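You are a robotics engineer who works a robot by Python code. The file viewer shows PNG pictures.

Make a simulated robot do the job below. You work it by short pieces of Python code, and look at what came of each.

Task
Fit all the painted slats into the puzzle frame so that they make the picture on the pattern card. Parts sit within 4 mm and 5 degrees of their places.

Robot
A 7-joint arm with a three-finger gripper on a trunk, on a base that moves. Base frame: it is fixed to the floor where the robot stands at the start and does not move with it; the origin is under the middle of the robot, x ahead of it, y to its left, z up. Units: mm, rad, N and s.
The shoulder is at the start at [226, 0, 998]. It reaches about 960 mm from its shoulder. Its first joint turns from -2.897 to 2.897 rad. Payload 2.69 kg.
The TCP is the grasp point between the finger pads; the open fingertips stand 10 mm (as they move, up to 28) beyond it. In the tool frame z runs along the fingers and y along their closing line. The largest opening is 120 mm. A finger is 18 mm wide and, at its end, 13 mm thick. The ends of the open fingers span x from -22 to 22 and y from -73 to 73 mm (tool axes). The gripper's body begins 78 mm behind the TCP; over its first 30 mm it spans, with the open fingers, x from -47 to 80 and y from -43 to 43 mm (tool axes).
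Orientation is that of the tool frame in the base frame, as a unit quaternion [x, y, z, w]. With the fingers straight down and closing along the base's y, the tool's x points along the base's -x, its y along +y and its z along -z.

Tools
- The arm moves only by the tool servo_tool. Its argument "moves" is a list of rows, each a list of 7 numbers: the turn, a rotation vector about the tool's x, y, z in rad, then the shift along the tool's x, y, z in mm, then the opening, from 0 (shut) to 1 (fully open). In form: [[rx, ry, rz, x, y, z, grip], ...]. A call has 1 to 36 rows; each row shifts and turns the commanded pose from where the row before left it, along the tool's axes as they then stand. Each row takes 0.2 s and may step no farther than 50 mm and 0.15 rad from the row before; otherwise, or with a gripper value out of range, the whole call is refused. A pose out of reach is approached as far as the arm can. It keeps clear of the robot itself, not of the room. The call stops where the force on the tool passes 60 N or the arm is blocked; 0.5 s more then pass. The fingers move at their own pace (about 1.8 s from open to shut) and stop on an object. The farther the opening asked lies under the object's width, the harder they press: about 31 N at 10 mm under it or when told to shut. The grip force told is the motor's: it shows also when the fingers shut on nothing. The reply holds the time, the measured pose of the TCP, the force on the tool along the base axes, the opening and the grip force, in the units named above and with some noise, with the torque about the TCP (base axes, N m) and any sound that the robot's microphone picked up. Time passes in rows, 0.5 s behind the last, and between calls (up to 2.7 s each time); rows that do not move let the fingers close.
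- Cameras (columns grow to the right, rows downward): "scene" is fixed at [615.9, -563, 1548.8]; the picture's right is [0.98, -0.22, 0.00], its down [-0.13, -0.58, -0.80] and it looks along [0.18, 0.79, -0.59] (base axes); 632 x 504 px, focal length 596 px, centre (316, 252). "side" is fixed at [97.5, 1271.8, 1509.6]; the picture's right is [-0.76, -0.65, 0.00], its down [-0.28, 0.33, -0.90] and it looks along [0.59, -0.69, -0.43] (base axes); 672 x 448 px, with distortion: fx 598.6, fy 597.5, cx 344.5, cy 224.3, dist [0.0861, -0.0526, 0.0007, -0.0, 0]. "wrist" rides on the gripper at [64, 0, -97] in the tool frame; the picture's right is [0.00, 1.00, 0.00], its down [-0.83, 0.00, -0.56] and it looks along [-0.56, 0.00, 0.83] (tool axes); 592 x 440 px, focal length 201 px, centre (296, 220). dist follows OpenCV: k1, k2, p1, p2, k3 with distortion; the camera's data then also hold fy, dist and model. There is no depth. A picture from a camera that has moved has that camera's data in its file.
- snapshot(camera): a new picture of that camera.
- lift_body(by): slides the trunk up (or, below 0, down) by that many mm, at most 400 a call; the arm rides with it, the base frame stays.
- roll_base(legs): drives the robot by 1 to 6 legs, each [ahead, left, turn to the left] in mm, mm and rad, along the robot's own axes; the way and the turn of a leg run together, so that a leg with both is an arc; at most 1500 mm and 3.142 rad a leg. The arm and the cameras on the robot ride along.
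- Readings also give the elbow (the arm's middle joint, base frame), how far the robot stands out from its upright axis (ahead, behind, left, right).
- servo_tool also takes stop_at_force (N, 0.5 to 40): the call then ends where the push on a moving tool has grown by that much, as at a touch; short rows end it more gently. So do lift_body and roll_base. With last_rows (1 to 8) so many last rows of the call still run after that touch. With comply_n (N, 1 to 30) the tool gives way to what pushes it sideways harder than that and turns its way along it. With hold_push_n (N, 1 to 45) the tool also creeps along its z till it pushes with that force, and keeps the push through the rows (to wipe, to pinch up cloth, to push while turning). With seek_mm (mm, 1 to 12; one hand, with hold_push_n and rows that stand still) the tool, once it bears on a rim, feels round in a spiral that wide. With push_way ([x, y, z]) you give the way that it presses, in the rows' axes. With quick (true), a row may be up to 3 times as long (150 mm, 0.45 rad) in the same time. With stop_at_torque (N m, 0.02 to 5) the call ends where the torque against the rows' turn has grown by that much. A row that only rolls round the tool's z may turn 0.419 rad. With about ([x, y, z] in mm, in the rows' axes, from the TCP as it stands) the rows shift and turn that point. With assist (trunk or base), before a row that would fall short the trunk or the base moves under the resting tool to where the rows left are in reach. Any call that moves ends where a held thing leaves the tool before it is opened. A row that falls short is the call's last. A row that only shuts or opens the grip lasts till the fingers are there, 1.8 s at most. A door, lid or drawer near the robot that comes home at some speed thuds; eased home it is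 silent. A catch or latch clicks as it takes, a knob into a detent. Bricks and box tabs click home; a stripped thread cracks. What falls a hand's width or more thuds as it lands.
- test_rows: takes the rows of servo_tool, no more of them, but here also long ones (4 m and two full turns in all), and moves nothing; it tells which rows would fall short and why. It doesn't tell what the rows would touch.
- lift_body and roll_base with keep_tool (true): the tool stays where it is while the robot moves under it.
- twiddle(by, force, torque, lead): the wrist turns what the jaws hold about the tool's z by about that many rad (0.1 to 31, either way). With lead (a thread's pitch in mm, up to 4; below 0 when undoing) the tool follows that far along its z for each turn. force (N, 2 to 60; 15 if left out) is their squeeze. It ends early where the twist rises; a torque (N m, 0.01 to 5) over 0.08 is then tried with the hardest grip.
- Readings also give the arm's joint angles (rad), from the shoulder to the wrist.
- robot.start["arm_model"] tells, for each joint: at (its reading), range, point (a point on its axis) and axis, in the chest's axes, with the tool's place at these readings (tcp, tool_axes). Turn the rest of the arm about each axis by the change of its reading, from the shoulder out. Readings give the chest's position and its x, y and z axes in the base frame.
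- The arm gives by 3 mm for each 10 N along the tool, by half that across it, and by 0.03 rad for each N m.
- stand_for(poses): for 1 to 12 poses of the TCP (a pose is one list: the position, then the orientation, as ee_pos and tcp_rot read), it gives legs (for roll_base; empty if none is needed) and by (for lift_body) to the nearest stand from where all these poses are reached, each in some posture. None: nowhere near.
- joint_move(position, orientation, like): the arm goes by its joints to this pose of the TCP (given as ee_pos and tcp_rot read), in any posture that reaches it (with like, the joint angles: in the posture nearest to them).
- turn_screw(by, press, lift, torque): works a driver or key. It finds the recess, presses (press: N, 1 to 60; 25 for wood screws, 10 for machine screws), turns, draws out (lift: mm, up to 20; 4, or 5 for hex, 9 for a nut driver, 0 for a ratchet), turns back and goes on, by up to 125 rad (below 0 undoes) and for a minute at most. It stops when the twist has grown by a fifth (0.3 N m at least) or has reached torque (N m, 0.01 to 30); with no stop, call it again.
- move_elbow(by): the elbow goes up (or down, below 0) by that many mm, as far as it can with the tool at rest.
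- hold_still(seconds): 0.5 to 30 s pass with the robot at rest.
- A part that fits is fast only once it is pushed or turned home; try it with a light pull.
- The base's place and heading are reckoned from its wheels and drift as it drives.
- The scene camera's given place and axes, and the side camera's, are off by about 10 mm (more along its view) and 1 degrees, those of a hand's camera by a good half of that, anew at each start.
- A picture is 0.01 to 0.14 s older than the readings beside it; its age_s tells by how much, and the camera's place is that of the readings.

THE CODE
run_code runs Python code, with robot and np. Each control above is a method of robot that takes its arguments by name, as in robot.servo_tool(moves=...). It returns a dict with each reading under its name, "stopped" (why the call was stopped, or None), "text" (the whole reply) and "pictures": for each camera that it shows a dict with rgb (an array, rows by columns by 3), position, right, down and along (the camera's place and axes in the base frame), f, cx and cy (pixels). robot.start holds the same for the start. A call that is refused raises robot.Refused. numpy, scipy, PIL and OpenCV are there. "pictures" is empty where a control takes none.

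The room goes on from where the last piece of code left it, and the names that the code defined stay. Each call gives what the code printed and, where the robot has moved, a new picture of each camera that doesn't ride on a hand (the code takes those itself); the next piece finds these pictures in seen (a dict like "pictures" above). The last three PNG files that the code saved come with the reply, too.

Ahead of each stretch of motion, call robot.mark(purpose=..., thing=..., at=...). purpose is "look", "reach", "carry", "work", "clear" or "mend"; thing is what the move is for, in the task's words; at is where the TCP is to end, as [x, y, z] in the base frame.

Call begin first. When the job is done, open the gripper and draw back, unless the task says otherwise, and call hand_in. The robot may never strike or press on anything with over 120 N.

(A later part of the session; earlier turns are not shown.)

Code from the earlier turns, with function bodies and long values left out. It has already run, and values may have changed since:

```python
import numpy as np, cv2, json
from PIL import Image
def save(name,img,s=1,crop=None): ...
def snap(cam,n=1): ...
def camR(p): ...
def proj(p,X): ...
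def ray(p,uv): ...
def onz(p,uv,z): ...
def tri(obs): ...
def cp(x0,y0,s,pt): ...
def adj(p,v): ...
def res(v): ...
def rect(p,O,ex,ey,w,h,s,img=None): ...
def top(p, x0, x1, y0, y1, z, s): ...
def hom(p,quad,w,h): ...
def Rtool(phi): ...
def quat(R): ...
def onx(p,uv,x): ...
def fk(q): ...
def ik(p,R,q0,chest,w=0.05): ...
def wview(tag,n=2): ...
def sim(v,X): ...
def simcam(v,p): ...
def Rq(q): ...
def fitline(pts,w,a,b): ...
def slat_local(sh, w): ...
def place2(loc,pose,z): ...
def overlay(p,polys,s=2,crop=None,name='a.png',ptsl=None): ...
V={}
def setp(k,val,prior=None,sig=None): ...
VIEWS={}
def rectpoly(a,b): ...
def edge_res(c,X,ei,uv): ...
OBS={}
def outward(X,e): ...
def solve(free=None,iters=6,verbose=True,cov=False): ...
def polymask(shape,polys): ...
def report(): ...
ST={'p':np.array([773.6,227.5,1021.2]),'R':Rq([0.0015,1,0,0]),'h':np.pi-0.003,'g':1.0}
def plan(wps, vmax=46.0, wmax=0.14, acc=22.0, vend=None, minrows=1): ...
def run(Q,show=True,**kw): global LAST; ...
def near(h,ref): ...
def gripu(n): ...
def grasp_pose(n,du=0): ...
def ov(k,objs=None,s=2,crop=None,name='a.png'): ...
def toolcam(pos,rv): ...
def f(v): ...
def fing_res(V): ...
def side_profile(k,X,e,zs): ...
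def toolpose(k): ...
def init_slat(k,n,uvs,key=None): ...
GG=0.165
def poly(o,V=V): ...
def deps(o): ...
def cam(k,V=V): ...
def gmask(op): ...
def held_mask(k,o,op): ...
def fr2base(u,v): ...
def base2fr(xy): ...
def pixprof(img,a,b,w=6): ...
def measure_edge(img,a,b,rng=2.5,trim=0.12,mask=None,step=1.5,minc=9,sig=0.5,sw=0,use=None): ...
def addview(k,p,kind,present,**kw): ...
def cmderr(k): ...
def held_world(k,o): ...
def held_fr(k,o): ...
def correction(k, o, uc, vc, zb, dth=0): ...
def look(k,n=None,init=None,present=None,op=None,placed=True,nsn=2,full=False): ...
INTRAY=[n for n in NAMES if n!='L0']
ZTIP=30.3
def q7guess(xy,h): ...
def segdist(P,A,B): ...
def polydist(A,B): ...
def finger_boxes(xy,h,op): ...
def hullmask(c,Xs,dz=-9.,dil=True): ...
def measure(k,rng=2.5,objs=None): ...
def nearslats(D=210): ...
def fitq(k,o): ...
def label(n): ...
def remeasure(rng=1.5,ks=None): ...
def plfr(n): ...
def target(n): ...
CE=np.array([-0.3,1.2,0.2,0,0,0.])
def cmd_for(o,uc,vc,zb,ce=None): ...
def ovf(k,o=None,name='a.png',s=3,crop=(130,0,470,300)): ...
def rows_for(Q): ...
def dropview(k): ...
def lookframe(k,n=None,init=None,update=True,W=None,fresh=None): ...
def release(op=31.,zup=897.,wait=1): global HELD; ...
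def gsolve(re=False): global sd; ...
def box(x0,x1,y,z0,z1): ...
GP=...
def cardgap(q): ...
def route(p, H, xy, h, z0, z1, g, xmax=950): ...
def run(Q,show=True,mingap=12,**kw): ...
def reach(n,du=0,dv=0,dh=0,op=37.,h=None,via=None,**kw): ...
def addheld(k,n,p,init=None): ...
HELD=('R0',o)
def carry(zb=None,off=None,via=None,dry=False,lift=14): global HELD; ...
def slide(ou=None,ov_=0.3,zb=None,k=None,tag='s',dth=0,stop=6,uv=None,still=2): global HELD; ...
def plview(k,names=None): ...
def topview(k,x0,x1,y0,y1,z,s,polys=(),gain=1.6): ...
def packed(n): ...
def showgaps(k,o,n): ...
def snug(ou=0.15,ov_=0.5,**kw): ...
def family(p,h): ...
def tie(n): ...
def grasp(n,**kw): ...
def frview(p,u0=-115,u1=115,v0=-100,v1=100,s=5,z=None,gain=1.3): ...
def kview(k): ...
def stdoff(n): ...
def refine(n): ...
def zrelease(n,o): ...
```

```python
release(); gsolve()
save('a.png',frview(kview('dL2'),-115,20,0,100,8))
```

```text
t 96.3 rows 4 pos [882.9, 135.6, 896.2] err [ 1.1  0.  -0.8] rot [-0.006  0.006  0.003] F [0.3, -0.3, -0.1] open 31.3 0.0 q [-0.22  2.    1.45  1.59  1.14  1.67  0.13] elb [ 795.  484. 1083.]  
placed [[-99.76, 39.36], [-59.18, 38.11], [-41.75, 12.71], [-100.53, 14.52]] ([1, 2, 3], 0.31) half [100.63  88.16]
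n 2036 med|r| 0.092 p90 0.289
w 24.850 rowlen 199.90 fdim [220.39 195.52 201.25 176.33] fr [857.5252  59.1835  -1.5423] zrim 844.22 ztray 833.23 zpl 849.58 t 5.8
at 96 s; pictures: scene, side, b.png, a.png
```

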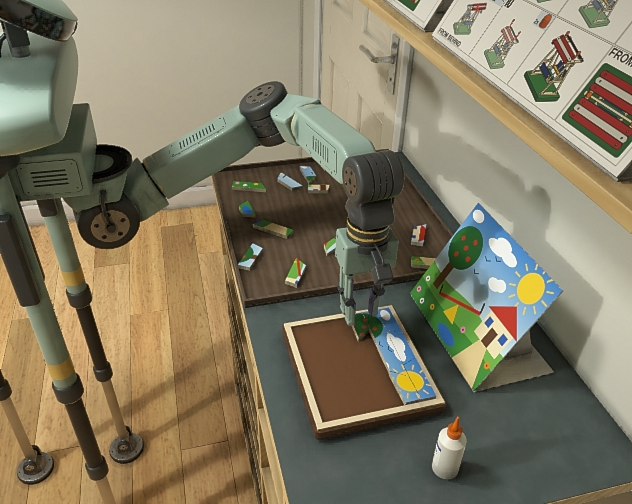

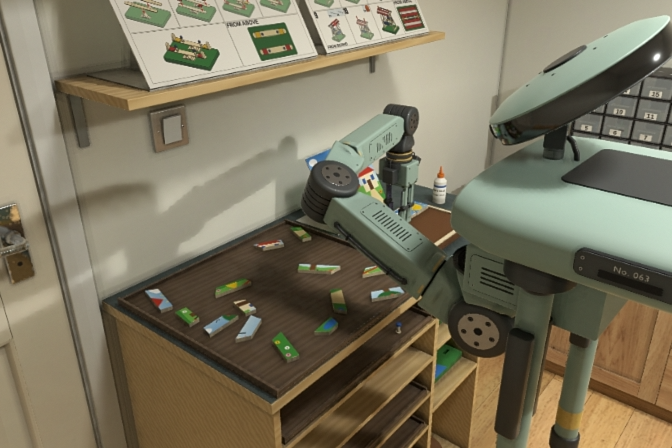

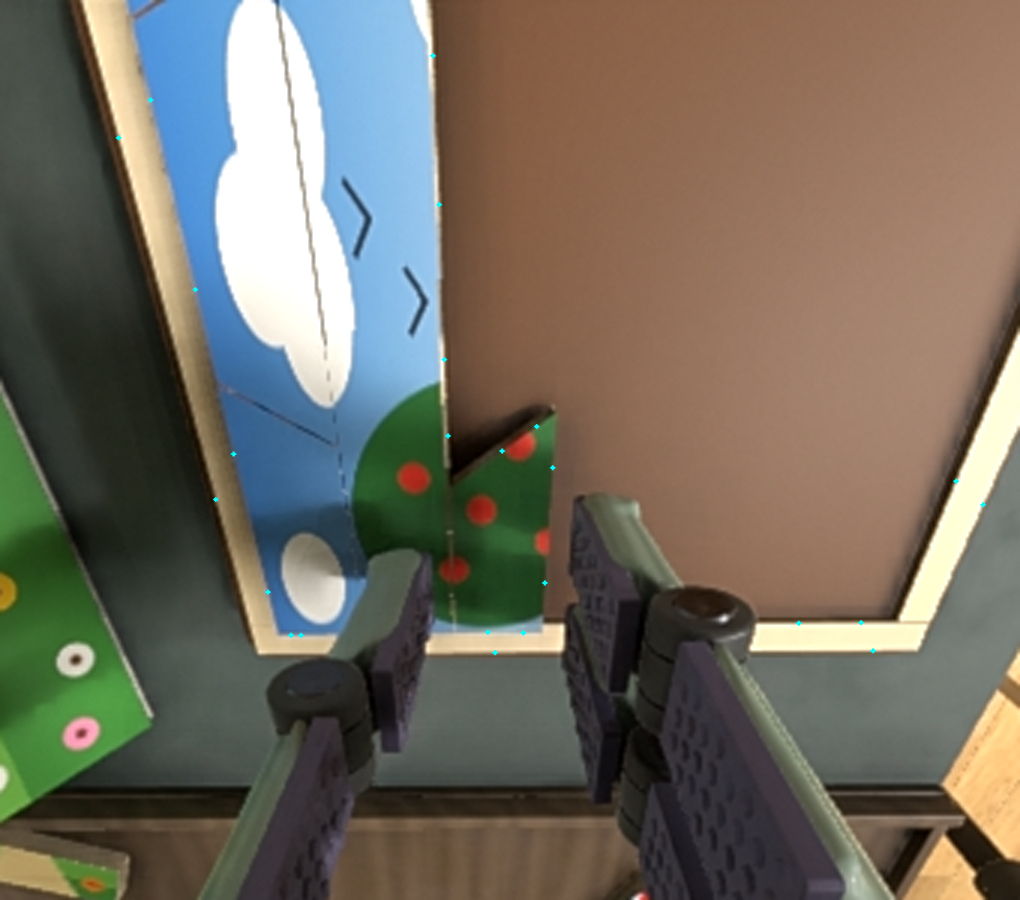

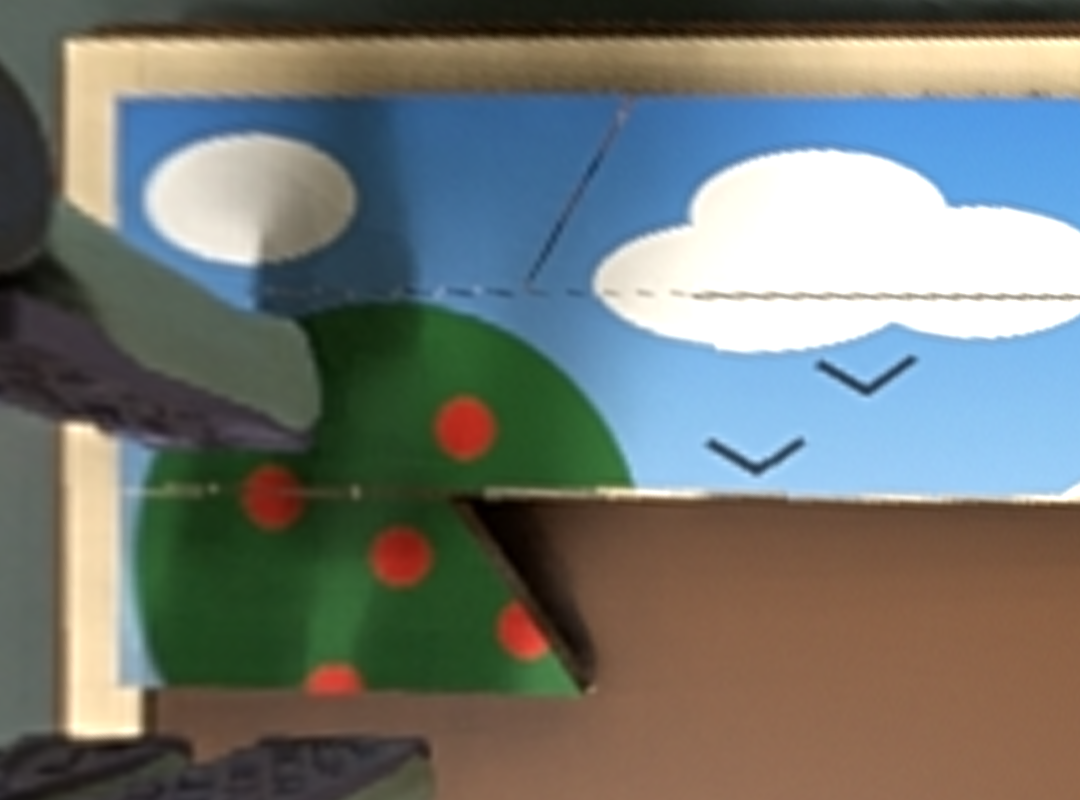

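```python
_grasp2=grasp
def grasp(n,**kw):
    kw.setdefault('zerr',-0.8+0.5*(cmderr('r'+n)[2]+0.9)); _grasp2(n,**kw)
ZTOP=25.9
def fgap(n,du=0,op=37):
    xy,h=grasp_pose(n,du); fb=finger_boxes(xy,h,op)
    return min((round(polydist(f,poly(('tr',m))[:,:2]),1),m) for f in fb for m in INTRAY if m!=n)
print(fgap('M2'))
reach('M2'); refine('M2')
```

```text
(np.float64(12.3), 'L5')
t 102.1 rows 26 pos [915.2, 684.6, 878.3] err [-2.   1.9 -0.8] rot [-0.004 -0.004  0.004] F [-0.3, -0.1, 0.3] open 36.8 0.0 q [-1.39  1.98  1.46  1.67  1.14  1.63 -1.98] elb [ 565.  769. 1077.]  
fit ([0, 1, 2, 3], 0.38) cmderr [-1.9  2.8 -1.3 -1.7 -1.1  5.9] camd [ 0.8  2.2 -0.4]
n 2030 med|r| 0.091 p90 0.286
w 24.841 rowlen 199.80 fdim [220.39 195.51 201.25 176.33] fr [857.5341  59.164   -1.5422] zrim 844.21 ztray 833.25 zpl 849.61 t 3.7
M2 [-41.07  35.98  28.08 -22.99] ([0, 1, 2, 3], 0.11) [-1.9  2.6 -1.3 -1.7 -1.1  5.7]
at 102 s; pictures: scene, side, a.png
```

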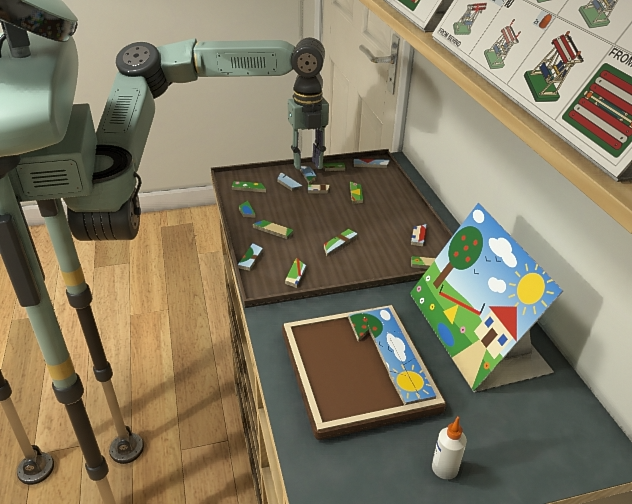

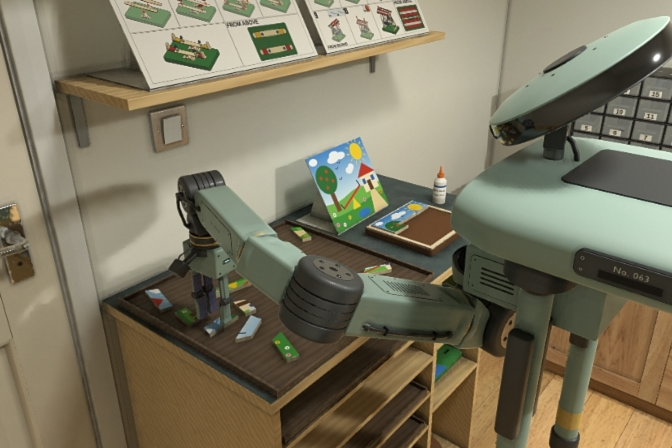

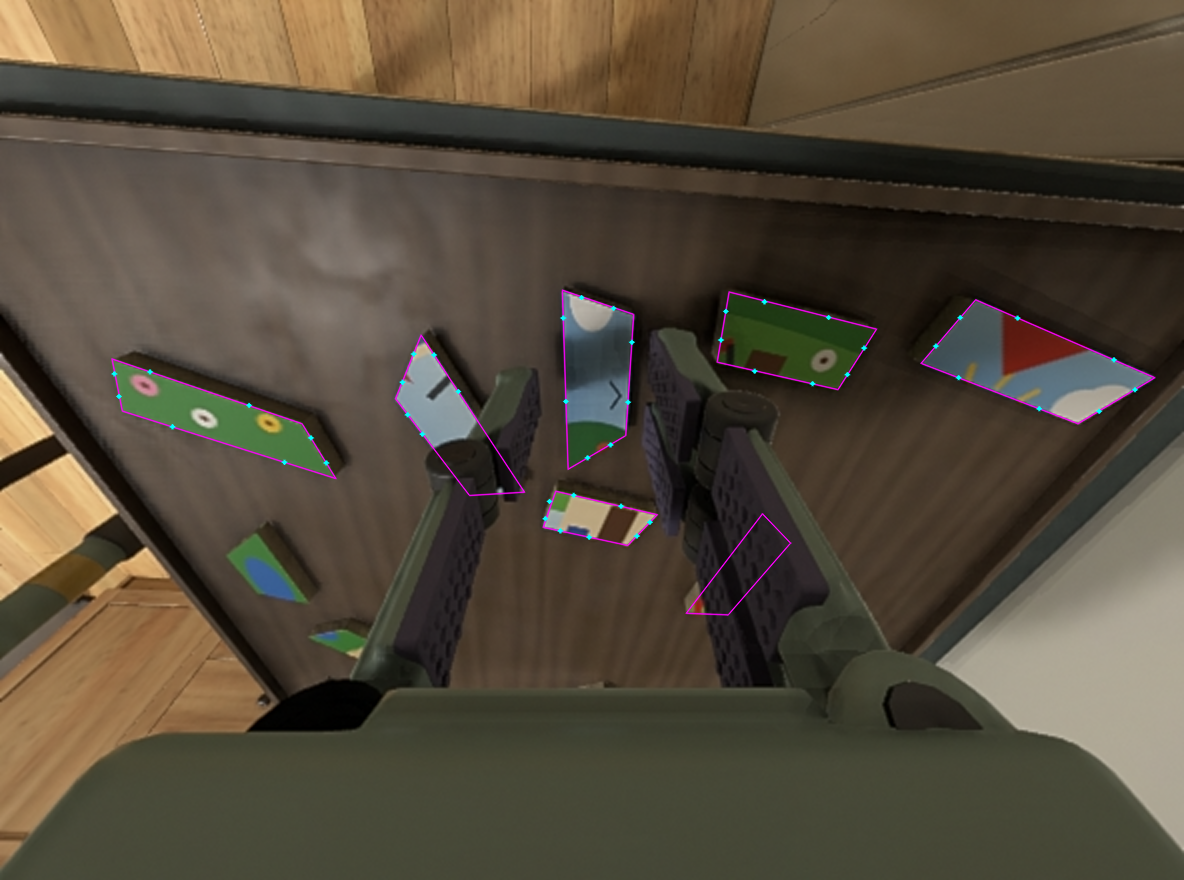

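```python
def goodhold():
    n,o=HELD; v=V['hd'+o[1]]; f=fitq(o[1][2:]+'h',o)
    ok=23.5<v[2]<27.6 and 23.8<LAST['opening']<25.6 and LAST['grasp_force']>8 and len(f[0])==4 and f[1]<0.6 and abs(v[1])<0.8 and abs(v[5])<0.02
    if not ok: print('CHECK THE HOLD',v,f)
    return ok
def gocarry(**kw):
    if goodhold():
        Image.open('a.png').save('c.png')
        kw.setdefault('off',stdoff(HELD[0])); kw.setdefault('zb',zrelease(*HELD)+0.5); carry(**kw)
grasp('M2',du=-1.5); gocarry()
```

```text
t 104.2 rows 6 pos [917.6, 677.4, 859.0] err [-1.6 -0.9 -1.2] rot [-0.004 -0.002  0.004] F [-0.1, 0.1, 0.2] open 24.4 12.8 q [-1.38  1.96  1.48  1.7   1.17  1.6  -1.99] elb [ 568.  768. 1068.]  
held [ 4.1900e-01 -2.0500e-01  2.5782e+01 -1.0000e-03 -2.0000e-03  1.0000e-03] ([0, 1, 2, 3], 0.15) cmderr [-1.9  1.1 -1.4 -3.1 -1.5  3. ] ztop by tray 25.5 torque [-0.02, -0.01, -0.01]
n 2076 med|r| 0.09 p90 0.286
w 24.831 rowlen 199.73 fdim [220.39 195.51 201.25 176.33] fr [857.5446  59.135   -1.542 ] zrim 844.19 ztray 833.25 zpl 849.62 t 3.9
fused [ 5.0800e-01 -2.0700e-01  2.5564e+01 -0.0000e+00 -1.0000e-03  1.0000e-03]
t 110.3 rows 29 pos [879.8, 71.5, 882.4] err [1.2 0.4 0.8] rot [-0.001  0.001  0.007] F [0.7, -0.3, -0.1] open 24.4 13.1 q [-0.01  1.86  1.4   1.44  1.3   1.78  0.05] elb [ 813.  418. 1037.]  
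held corners [[-53.23, 33.58, 6.02], [23.79, 34.02, 6.08], [16.0, 9.14, 6.16], [-35.04, 8.85, 6.12]]
off target du 6.75 dv -4.69 zb 6.10 yaw 0.0057 tips over floor 10.45 right rim gap 76.84 bottom gap 97.01 cmderr [-0.2  1.2 -0.2  0.6  2.8  3.2] hd [ 4.700e-01 -2.280e-01  2.565e+01 -1.000e-03  1.000e-03 -1.000e-03] ([0, 1, 2, 3], 0.82)
packed du 6.97
at 110 s; pictures: scene, side, c.png, a.png
```

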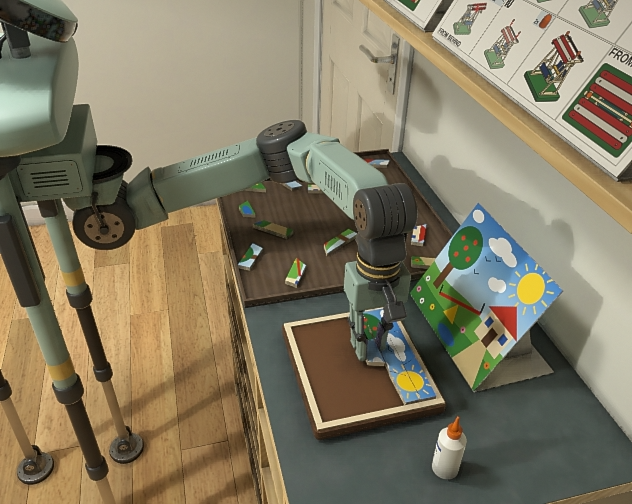

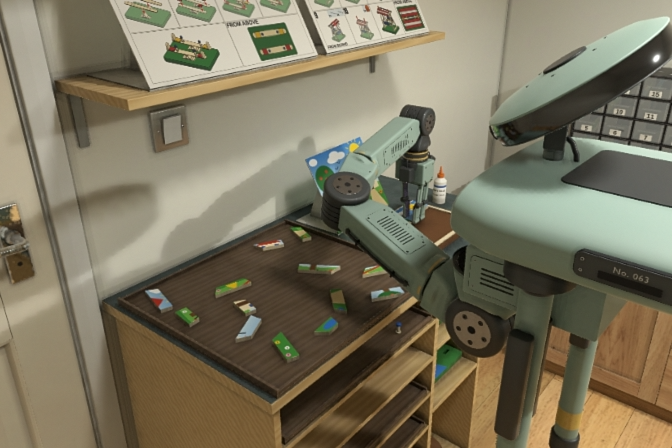

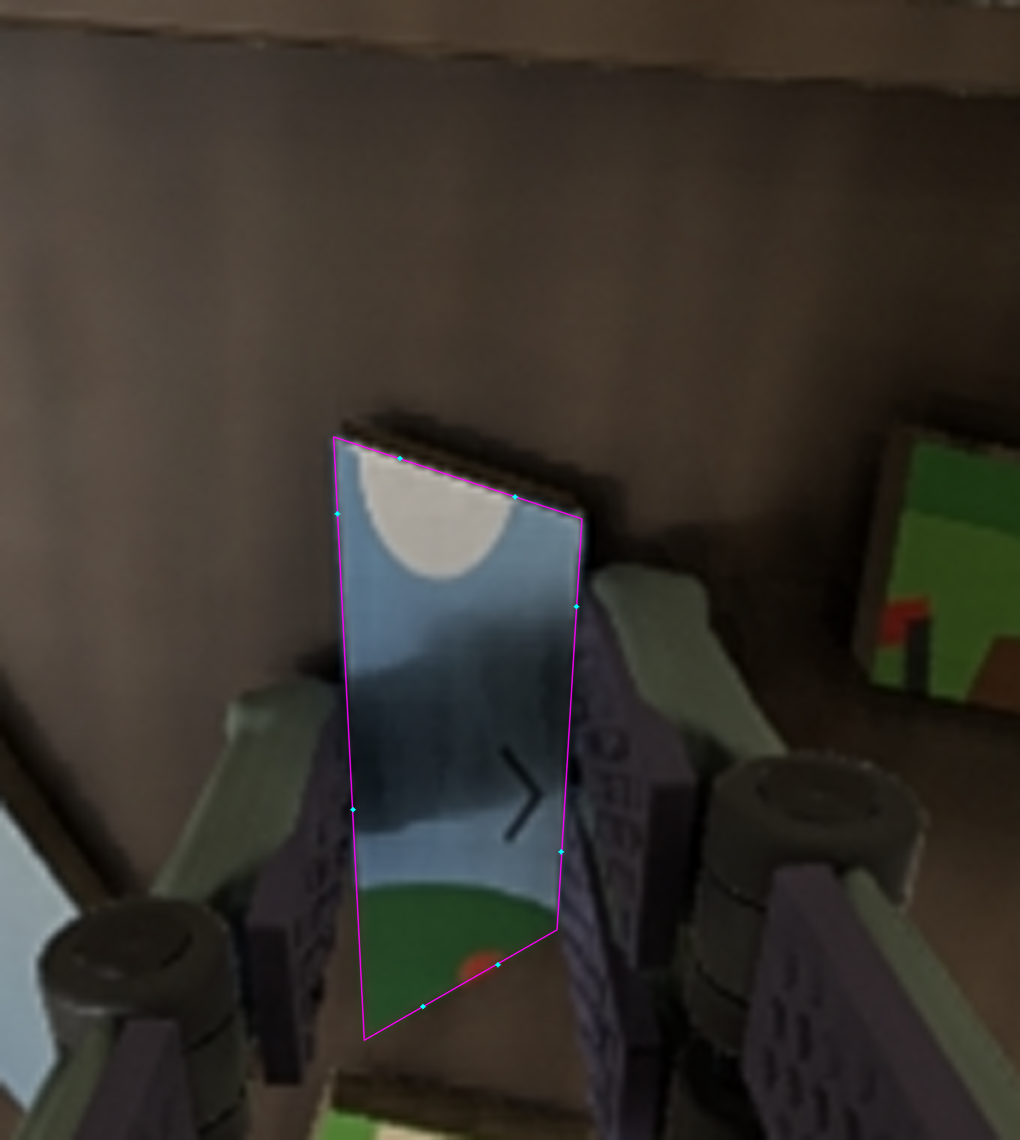

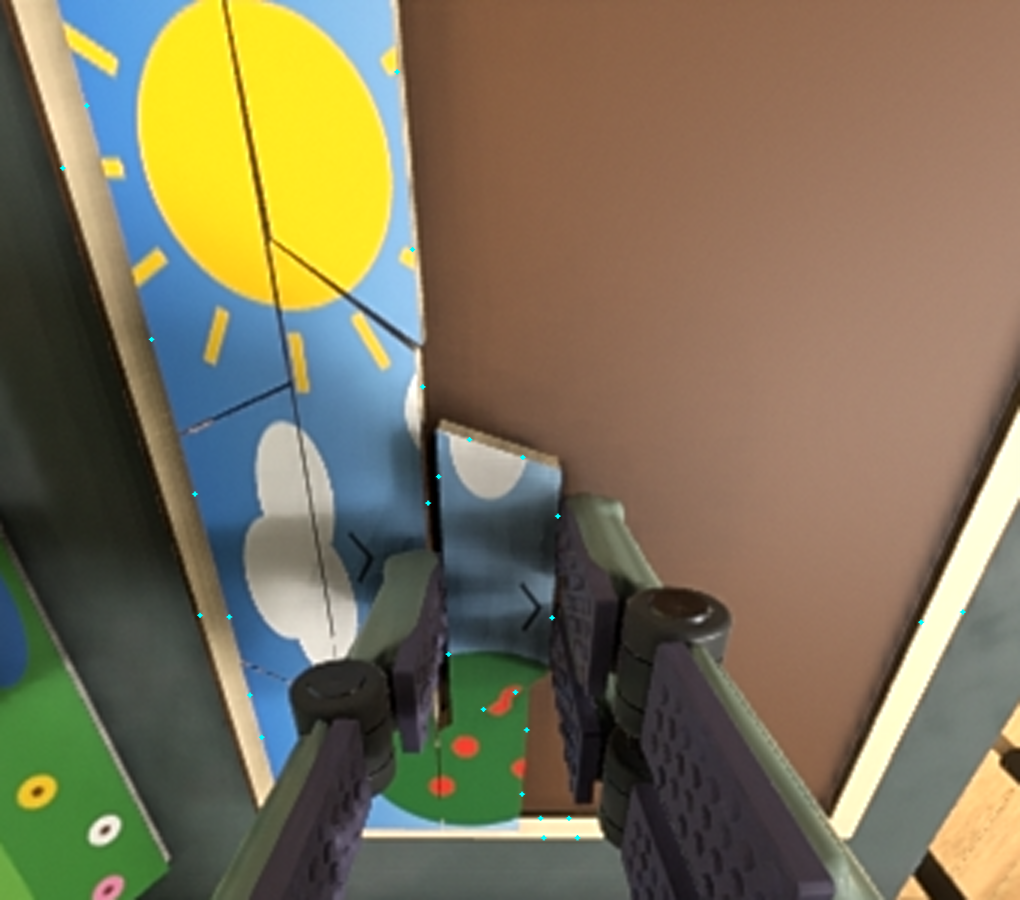

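```python
snug(ou=-0.45,ov_=0.7)
```

```text
move [ 5.201e+00  6.675e+00 -7.950e-01 -6.000e-03]
t 111.3 rows 4 pos [885.3, 78.3, 880.9] err [1.5 0.5 0.1] rot [-0.001  0.001  0.004] F [0.5, 0.2, 0.1] open 24.4 12.9 q [-0.03  1.86  1.4   1.44  1.3   1.78  0.08] elb [ 816.  425. 1036.]  
meanF [0.18, 0.6, -0.37] torque [0.02, -0.04, -0.01]
held corners [[-59.96, 39.46, 5.53], [17.08, 39.2, 5.45], [9.07, 14.4, 5.56], [-41.98, 14.57, 5.61]]
off target du -0.19 dv 0.82 zb 5.54 yaw -0.0033 tips over floor 9.85 right rim gap 83.55 bottom gap 102.56 cmderr [-0.   1.5 -0.  -0.4  3.8  0.2] hd [ 4.1900e-01 -1.5900e-01  2.5613e+01 -0.0000e+00 -1.0000e-03 -1.0000e-03] ([0, 1, 2, 3], 0.49)
packed du 0.14
at 111 s; pictures: scene, side, a.png
```

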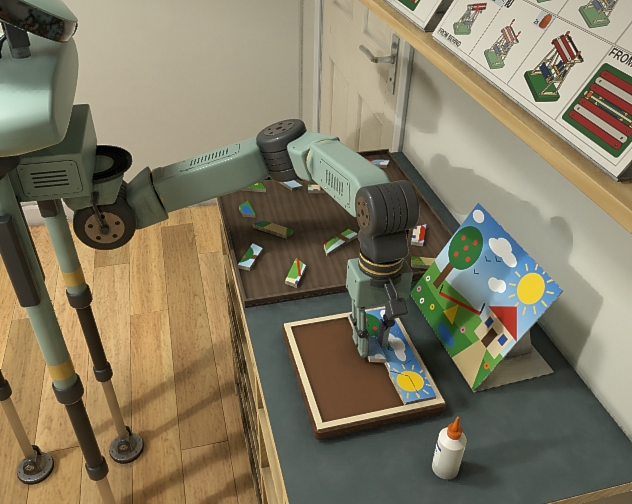

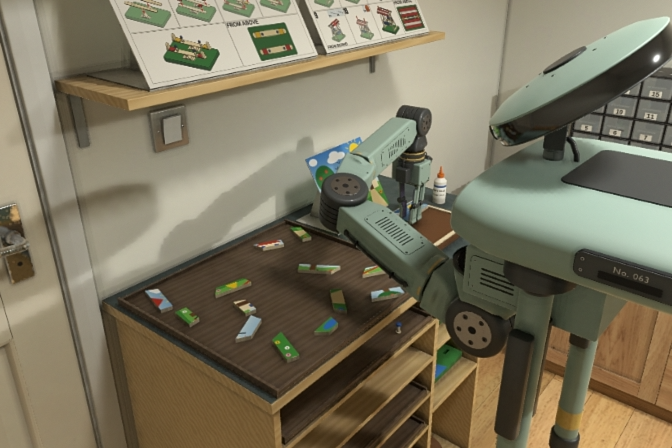

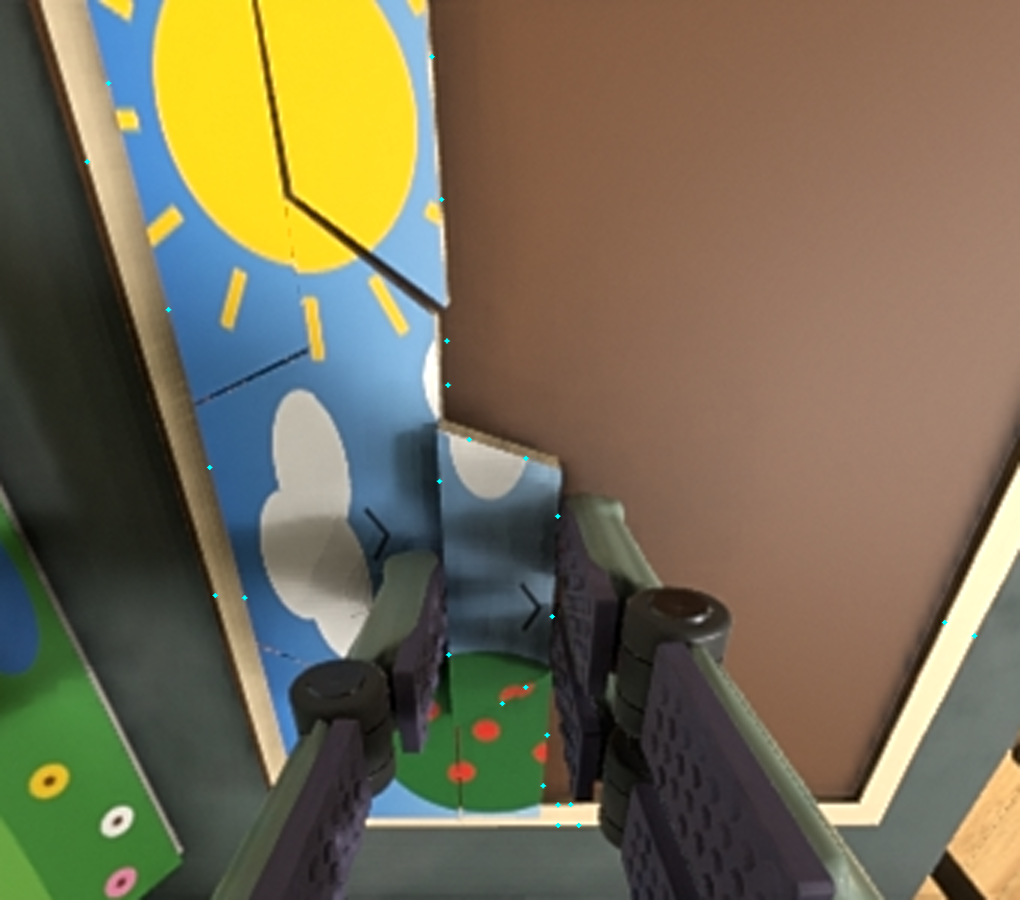

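```python
def done(s=7):
    n=HELD[0]; release(); gsolve(); uc=base2fr(ST['p']); u0=int(np.clip(uc[0]-95,-115,-40)); v0=int(np.clip(uc[1]-45,-100,10))
    save('b.png',frview(kview('d'+n),u0,u0+155,v0,v0+90,s))
done()
xy,h=grasp_pose('R2'); print(xy,np.degrees(h),fgap('R2'))
for hh in(166,526):
    h0=near(h,np.radians(hh)); Q=plan(route(ST['p'],ST['h'],xy,h0,902,892,0.3)+[(*xy,879,h0,.3),(*xy,859,h0,.3)],acc=16)
    print(hh,len(Q),q7guess(xy,h0),robot.test_rows(moves=rows_for(Q[:36]))['text'])
family(np.array([*xy,859.]),np.radians(166))
```

```text
t 112.9 rows 5 pos [886.1, 79.6, 896.0] err [ 2.3  1.8 -1. ] rot [-0.001  0.001  0.004] F [0.5, 0.7, 0.1] open 31.1 0.1 q [-0.02  1.88  1.38  1.42  1.29  1.8   0.08] elb [ 812.  425. 1043.]  
placed [[-59.69, 38.23], [17.33, 39.14], [9.7, 14.21], [-41.35, 13.61]] ([1, 2], 0.02) half [100.63  88.16]
n 2170 med|r| 0.087 p90 0.287
w 24.832 rowlen 199.72 fdim [220.39 195.5  201.25 176.34] fr [857.5793  59.118   -1.542 ] zrim 844.24 ztray 833.30 zpl 849.70 t 4.9
[1081.24617479  702.54051405] 166.1769396688991 (np.float64(51.3), 'L5')
166 18 3.4030191764294146 would fall short: row 15, 16, 17 (row 15: joint 7 at its end (1 is at the shoulder); short by 4.0 mm and 0.017 rad; another posture of the arm reaches the last pose; with assist the robot looks for a place from which the rows are in reach)
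526 35 -2.8801661307501716 every row is in reach
940 [-0.74  1.55  0.89  0.88  2.06  2.06  3.38] LIMIT [755. 673. 940.] 0.0
980 [-0.82  1.69  1.23  0.88  1.7   1.91  3.33] LIMIT [738. 688. 980.] 0.0
1020 [-0.85  1.83  1.54  0.88  1.39  1.76  3.33] LIMIT [ 728.  687. 1020.] 0.0
1060 [-0.83  1.98  1.86  0.88  1.08  1.62  3.38] LIMIT [ 722.  674. 1060.] 0.0
1100 [-0.73  2.14  2.29  0.88  0.69  1.48  3.5 ] LIMIT [ 725.  641. 1100.] 0.0
1125 [-0.53  2.25  2.83  0.88  0.24  1.39  3.67] LIMIT [ 738.  593. 1125.] 0.0
at 113 s; pictures: scene, side, b.png
```

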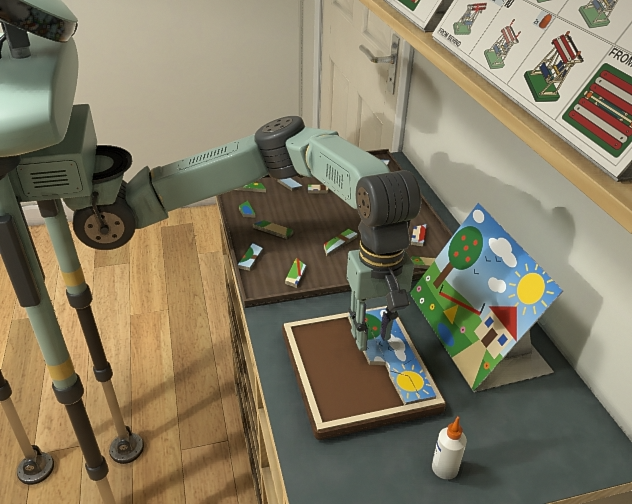

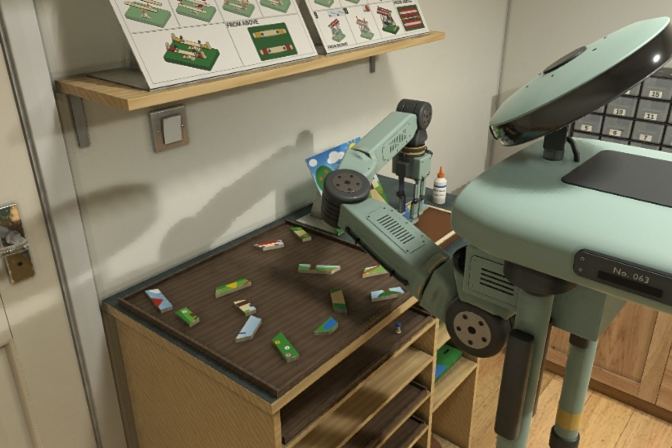

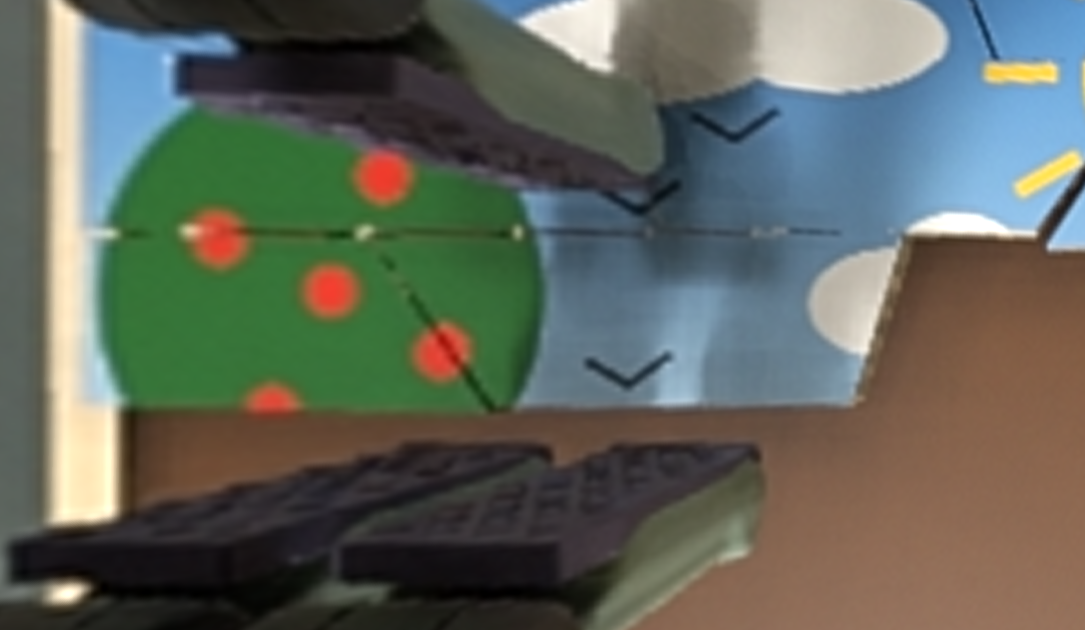

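```python
print('wall',onz(cam('rL2'),np.array([(0,125),(200,295),(410,472)])/2,821).round(),onz(cam('rR0'),np.array([(290,10),(355,580)])/2,821).round())
FLIP={}
_poly1=poly
def poly(o,V=V):
    t,n=o
    if t=='hd' and FLIP.get(n[:2]):
        L=-slat_local(V['sh'+n[:2]],V['w'][0]); v=V['hd'+n]
        return np.c_[L[:,0],-L[:,1],np.zeros(4)]@cv2.Rodrigues(v[3:])[0].T+v[:3]
    return _poly1(o,V)
def grasp_pose(n,du=0):
    t=V['tr'+n]; u=gripu(n)+du; return np.array([t[0]+u*np.cos(t[2]),t[1]+u*np.sin(t[2])]),t[2]+(np.pi if FLIP.get(n) else 0)
def cmd_for(o,uc,vc,zb,ce=None):
    ce=CE if ce is None else ce
    v=V['hd'+o[1]]; h=near(V['fr'][2],4.74)+v[5]+(np.pi if FLIP.get(o[1][:2]) else 0); R=Rtool(h)
    tgt=np.r_[fr2base(uc,vc),V['zrim'][0]-3.5+9+zb]
    return np.r_[tgt-R@v[:3]-ce[:3],h]
def grasp(n,du=0,dv=0,dh=0,ztop=None,op=None):
    global HELD
    k='r'+n; ce=cmderr(k); xy,h=grasp_pose(n,du); h=near(h,ST['h']); xy=xy+dv*np.array([-np.sin(h),np.cos(h)])
    ztop=ztop or ZTOP; zerr=-0.8+0.5*(ce[2]+0.9)
    q=np.r_[xy-ce[:2],V['ztray'][0]+ztop-zerr,h+dh-ce[5]/1000]; g=ST['g'] if op is None else op/120
    Q=list(plan([(*q[:2],q[2]+8,q[3],g),(*q,g)],acc=8))+[(*q,min(g,0.25)),(*q,GG),(*q,GG)]
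    robot.mark(purpose='reach',thing=label(n),at=[*q[:3]])
    r=run(Q); INTRAY.remove(n); k='g'+n; sg=-1 if FLIP.get(n) else 1
    o=look(k,n,[sg*(-gripu(n)-du),0,ztop,0,0,0],nearslats()); VIEWS[k]['noframe']=True; HELD=(n,o)
    print('held',V['hd'+o[1]].round(3),fitq(k+'h',o),'cmderr',cmderr(k).round(1),'ztop by tray',(toolpose(k)[0][2]-V['ztray'][0]).round(2))
    ov(k+'h',[o],6,(220,70,390,260)); tie(n); gsolve(); print('fused',V['hd'+o[1]].round(3))
FLIP['R2']=True
xy,h=grasp_pose('R2',15); h0=near(h,np.radians(346)); print(xy,np.degrees(h0),V['shR2'],gripu('R2'))
P=GP@Rtool(h0).T+[*xy,859]; print('xmax',P[:,0].max(),'fingers ymax',np.vstack(finger_boxes(xy,h0,37))[:,1].max())
print('tray left rim',onz(cam('rM2'),np.array([(100,143),(600,177),(1150,228)])/2,834.5).round())
pl=np.r_[fr2base(72,26),881]; hp=near(V['fr'][2],4.74)+np.pi
family(pl,hp)
```

```text
wall [[1196.  482.  821.]
 [1194.  543.  821.]
 [1191.  645.  821.]] [[1196.  412.  821.]
 [1194.  657.  821.]]
[1066.68060184  706.12437854] 346.17693966889914 [-39.14006729  43.10356356  43.10097942 -47.06447421] 1.9804560637061428
xmax 1167.5305052869746 fingers ymax 739.8334386201155
tray left rim [[ 770.  743.  834.]
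 [ 911.  748.  834.]
 [1084.  750.  834.]]
940 [ 0.38  1.55  0.94  1.11  1.9   2.11 -2.99] LIMIT [796. 291. 940.] 0.0
980 [ 0.3   1.68  1.18  1.11  1.64  1.97 -3.02] LIMIT [802. 312. 980.] 0.0
1020 [ 0.26  1.82  1.4   1.11  1.42  1.83 -3.02] LIMIT [ 798.  325. 1020.] 0.0
1060 [ 0.26  1.96  1.62  1.11  1.2   1.69 -2.98] ok [ 786.  331. 1060.] 0.0
1100 [ 0.29  2.1   1.88  1.11  0.96  1.56 -2.91] ok [ 765.  329. 1100.] 0.0
1125 [ 0.34  2.2   2.08  1.11  0.79  1.48 -2.84] LIMIT [ 745.  321. 1125.] 0.0
at 113 s; pictures: none, as the robot has not moved
```

```python
FLIP['R2']=False
_plan=plan
def plan(wps,vmax=46.,wmax=0.147,acc=22.,**kw):
    turn=abs(wps[-1][3]-ST['h'])
    return _plan(wps,vmax,wmax,acc if turn<3.6 else 24,**kw)
reach('R2',dh=-0.07,h=np.radians(526),op=36,du=2); refine('R2')
```

```text
t 119.7 rows 32 pos [1078.3, 703.8, 876.3] err [-1.   0.8 -2.9] rot [0.002 0.002 0.004] F [0.1, -0.2, -0.6] open 36.0 0.1 q [-0.84  1.94  1.73  0.87  1.19  1.7  -2.86] elb [ 723.  679. 1056.]  
fit ([0, 1, 2, 3], 0.18) cmderr [-2.4  1.7 -2.   1.  -0.4  3.1] camd [0.4 1.5 0.6]
n 2174 med|r| 0.086 p90 0.286
w 24.828 rowlen 199.66 fdim [220.39 195.5  201.25 176.33] fr [857.5811  59.1196  -1.542 ] zrim 844.21 ztray 833.28 zpl 849.69 t 4.1
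R2 [-39.09  43.06  43.06 -47.03] ([0, 1, 2, 3], 0.14) [-2.4  1.6 -2.   1.2 -0.4  3. ]
at 120 s; pictures: scene, side, a.png
```

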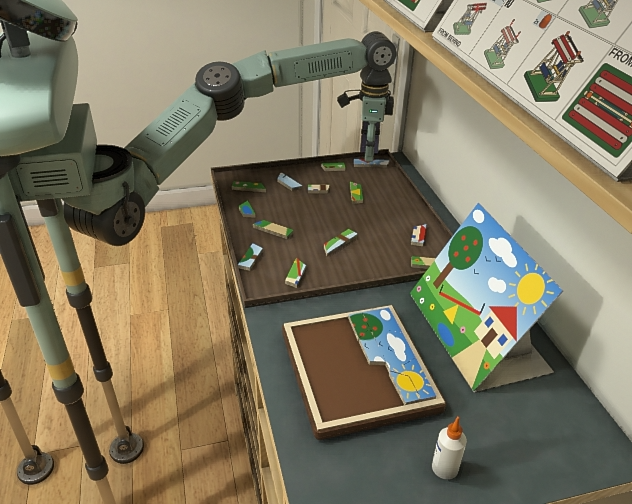

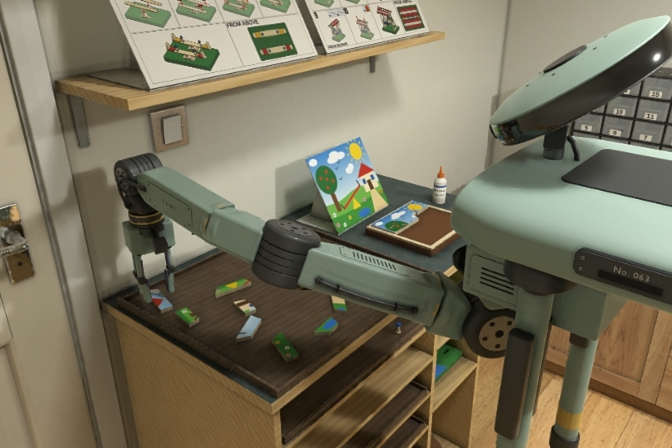

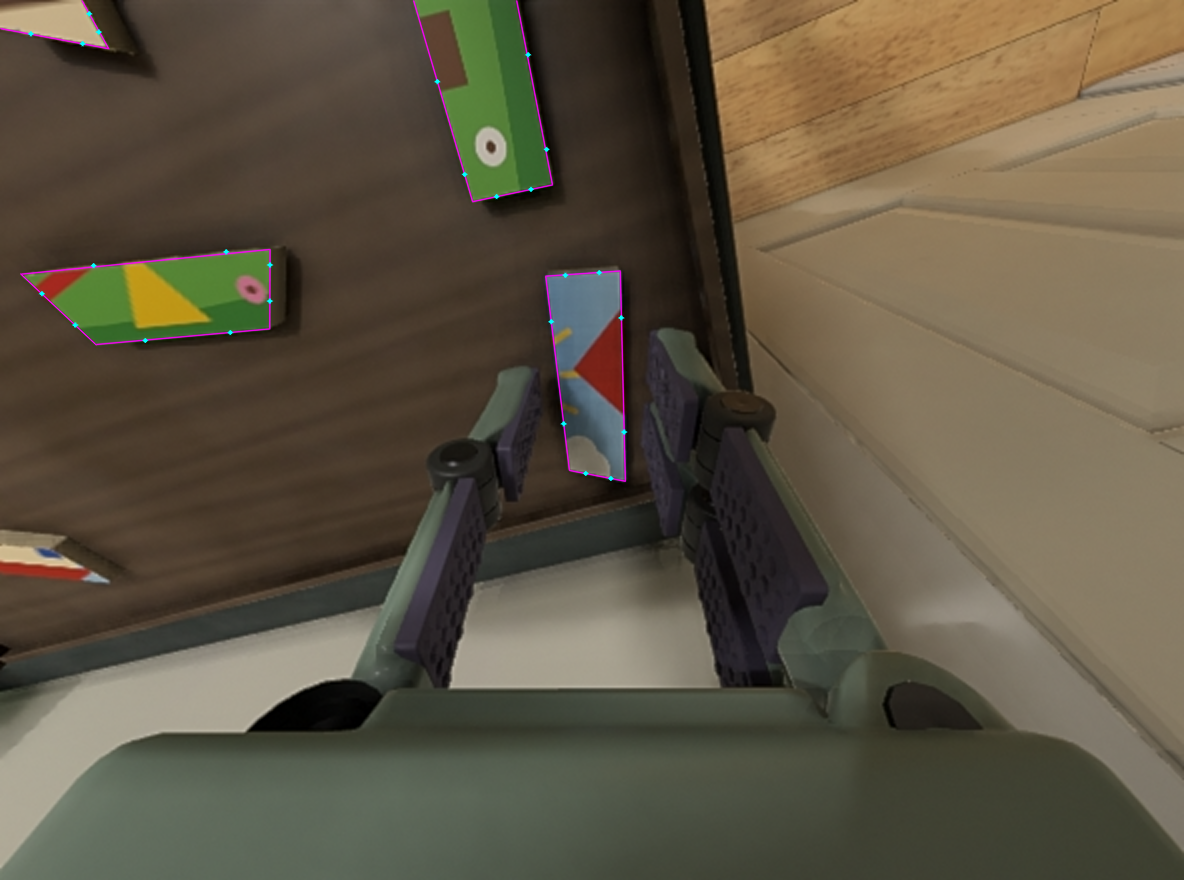

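```python
grasp('R2',du=2,dh=-0.06); CE[:3]=[0.3,1.2,-0.4]; gocarry()
```

```text
t 121.7 rows 6 pos [1080.7, 703.5, 859.6] err [-1.   2.2 -0.9] rot [0.    0.    0.007] F [0.4, 0.1, -0.7] open 24.6 12.3 q [-0.84  1.92  1.74  0.88  1.2   1.67 -2.87] elb [ 724.  681. 1049.]  
held [-3.8280e+00 -1.4300e-01  2.5673e+01 -1.0000e-03 -0.0000e+00  3.0000e-03] ([0, 1, 2, 3], 0.08) cmderr [-1.4  2.7 -2.1 -0.1  3.1  6.3] ztop by tray 25.1
n 2196 med|r| 0.085 p90 0.288
w 24.821 rowlen 199.60 fdim [220.39 195.5  201.25 176.33] fr [857.5828  59.1239  -1.5419] zrim 844.18 ztray 833.26 zpl 849.68 t 4.5
fused [-3.7490e+00 -1.3700e-01  2.5444e+01 -1.0000e-03  2.0000e-03  3.0000e-03]
t 129.0 rows 35 pos [883.0, -3.0, 881.8] err [2.6 0.2 0.3] rot [-0.001  0.001  0.008] F [0.3, 0.5, 0.0] open 24.6 12.3 q [0.22 1.84 1.44 1.16 1.37 1.8  0.1 ] elb [ 799.  340. 1028.]  
held corners [[19.36, 34.47, 6.08], [101.47, 35.0, 6.29], [101.64, 10.18, 6.36], [11.57, 9.6, 6.12]]
off target du 2.02 dv -3.80 zb 6.21 yaw 0.0065 tips over floor 10.35 right rim gap -1.01 bottom gap 97.76 cmderr [ 1.2  0.9 -0.2 -0.8  2.   4.8] hd [-3.6630e+00 -1.7300e-01  2.5438e+01 -1.0000e-03  2.0000e-03  1.0000e-03] ([0, 1, 2, 3], 0.09)
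packed du 2.61
at 129 s; pictures: scene, side, c.png, a.png
```

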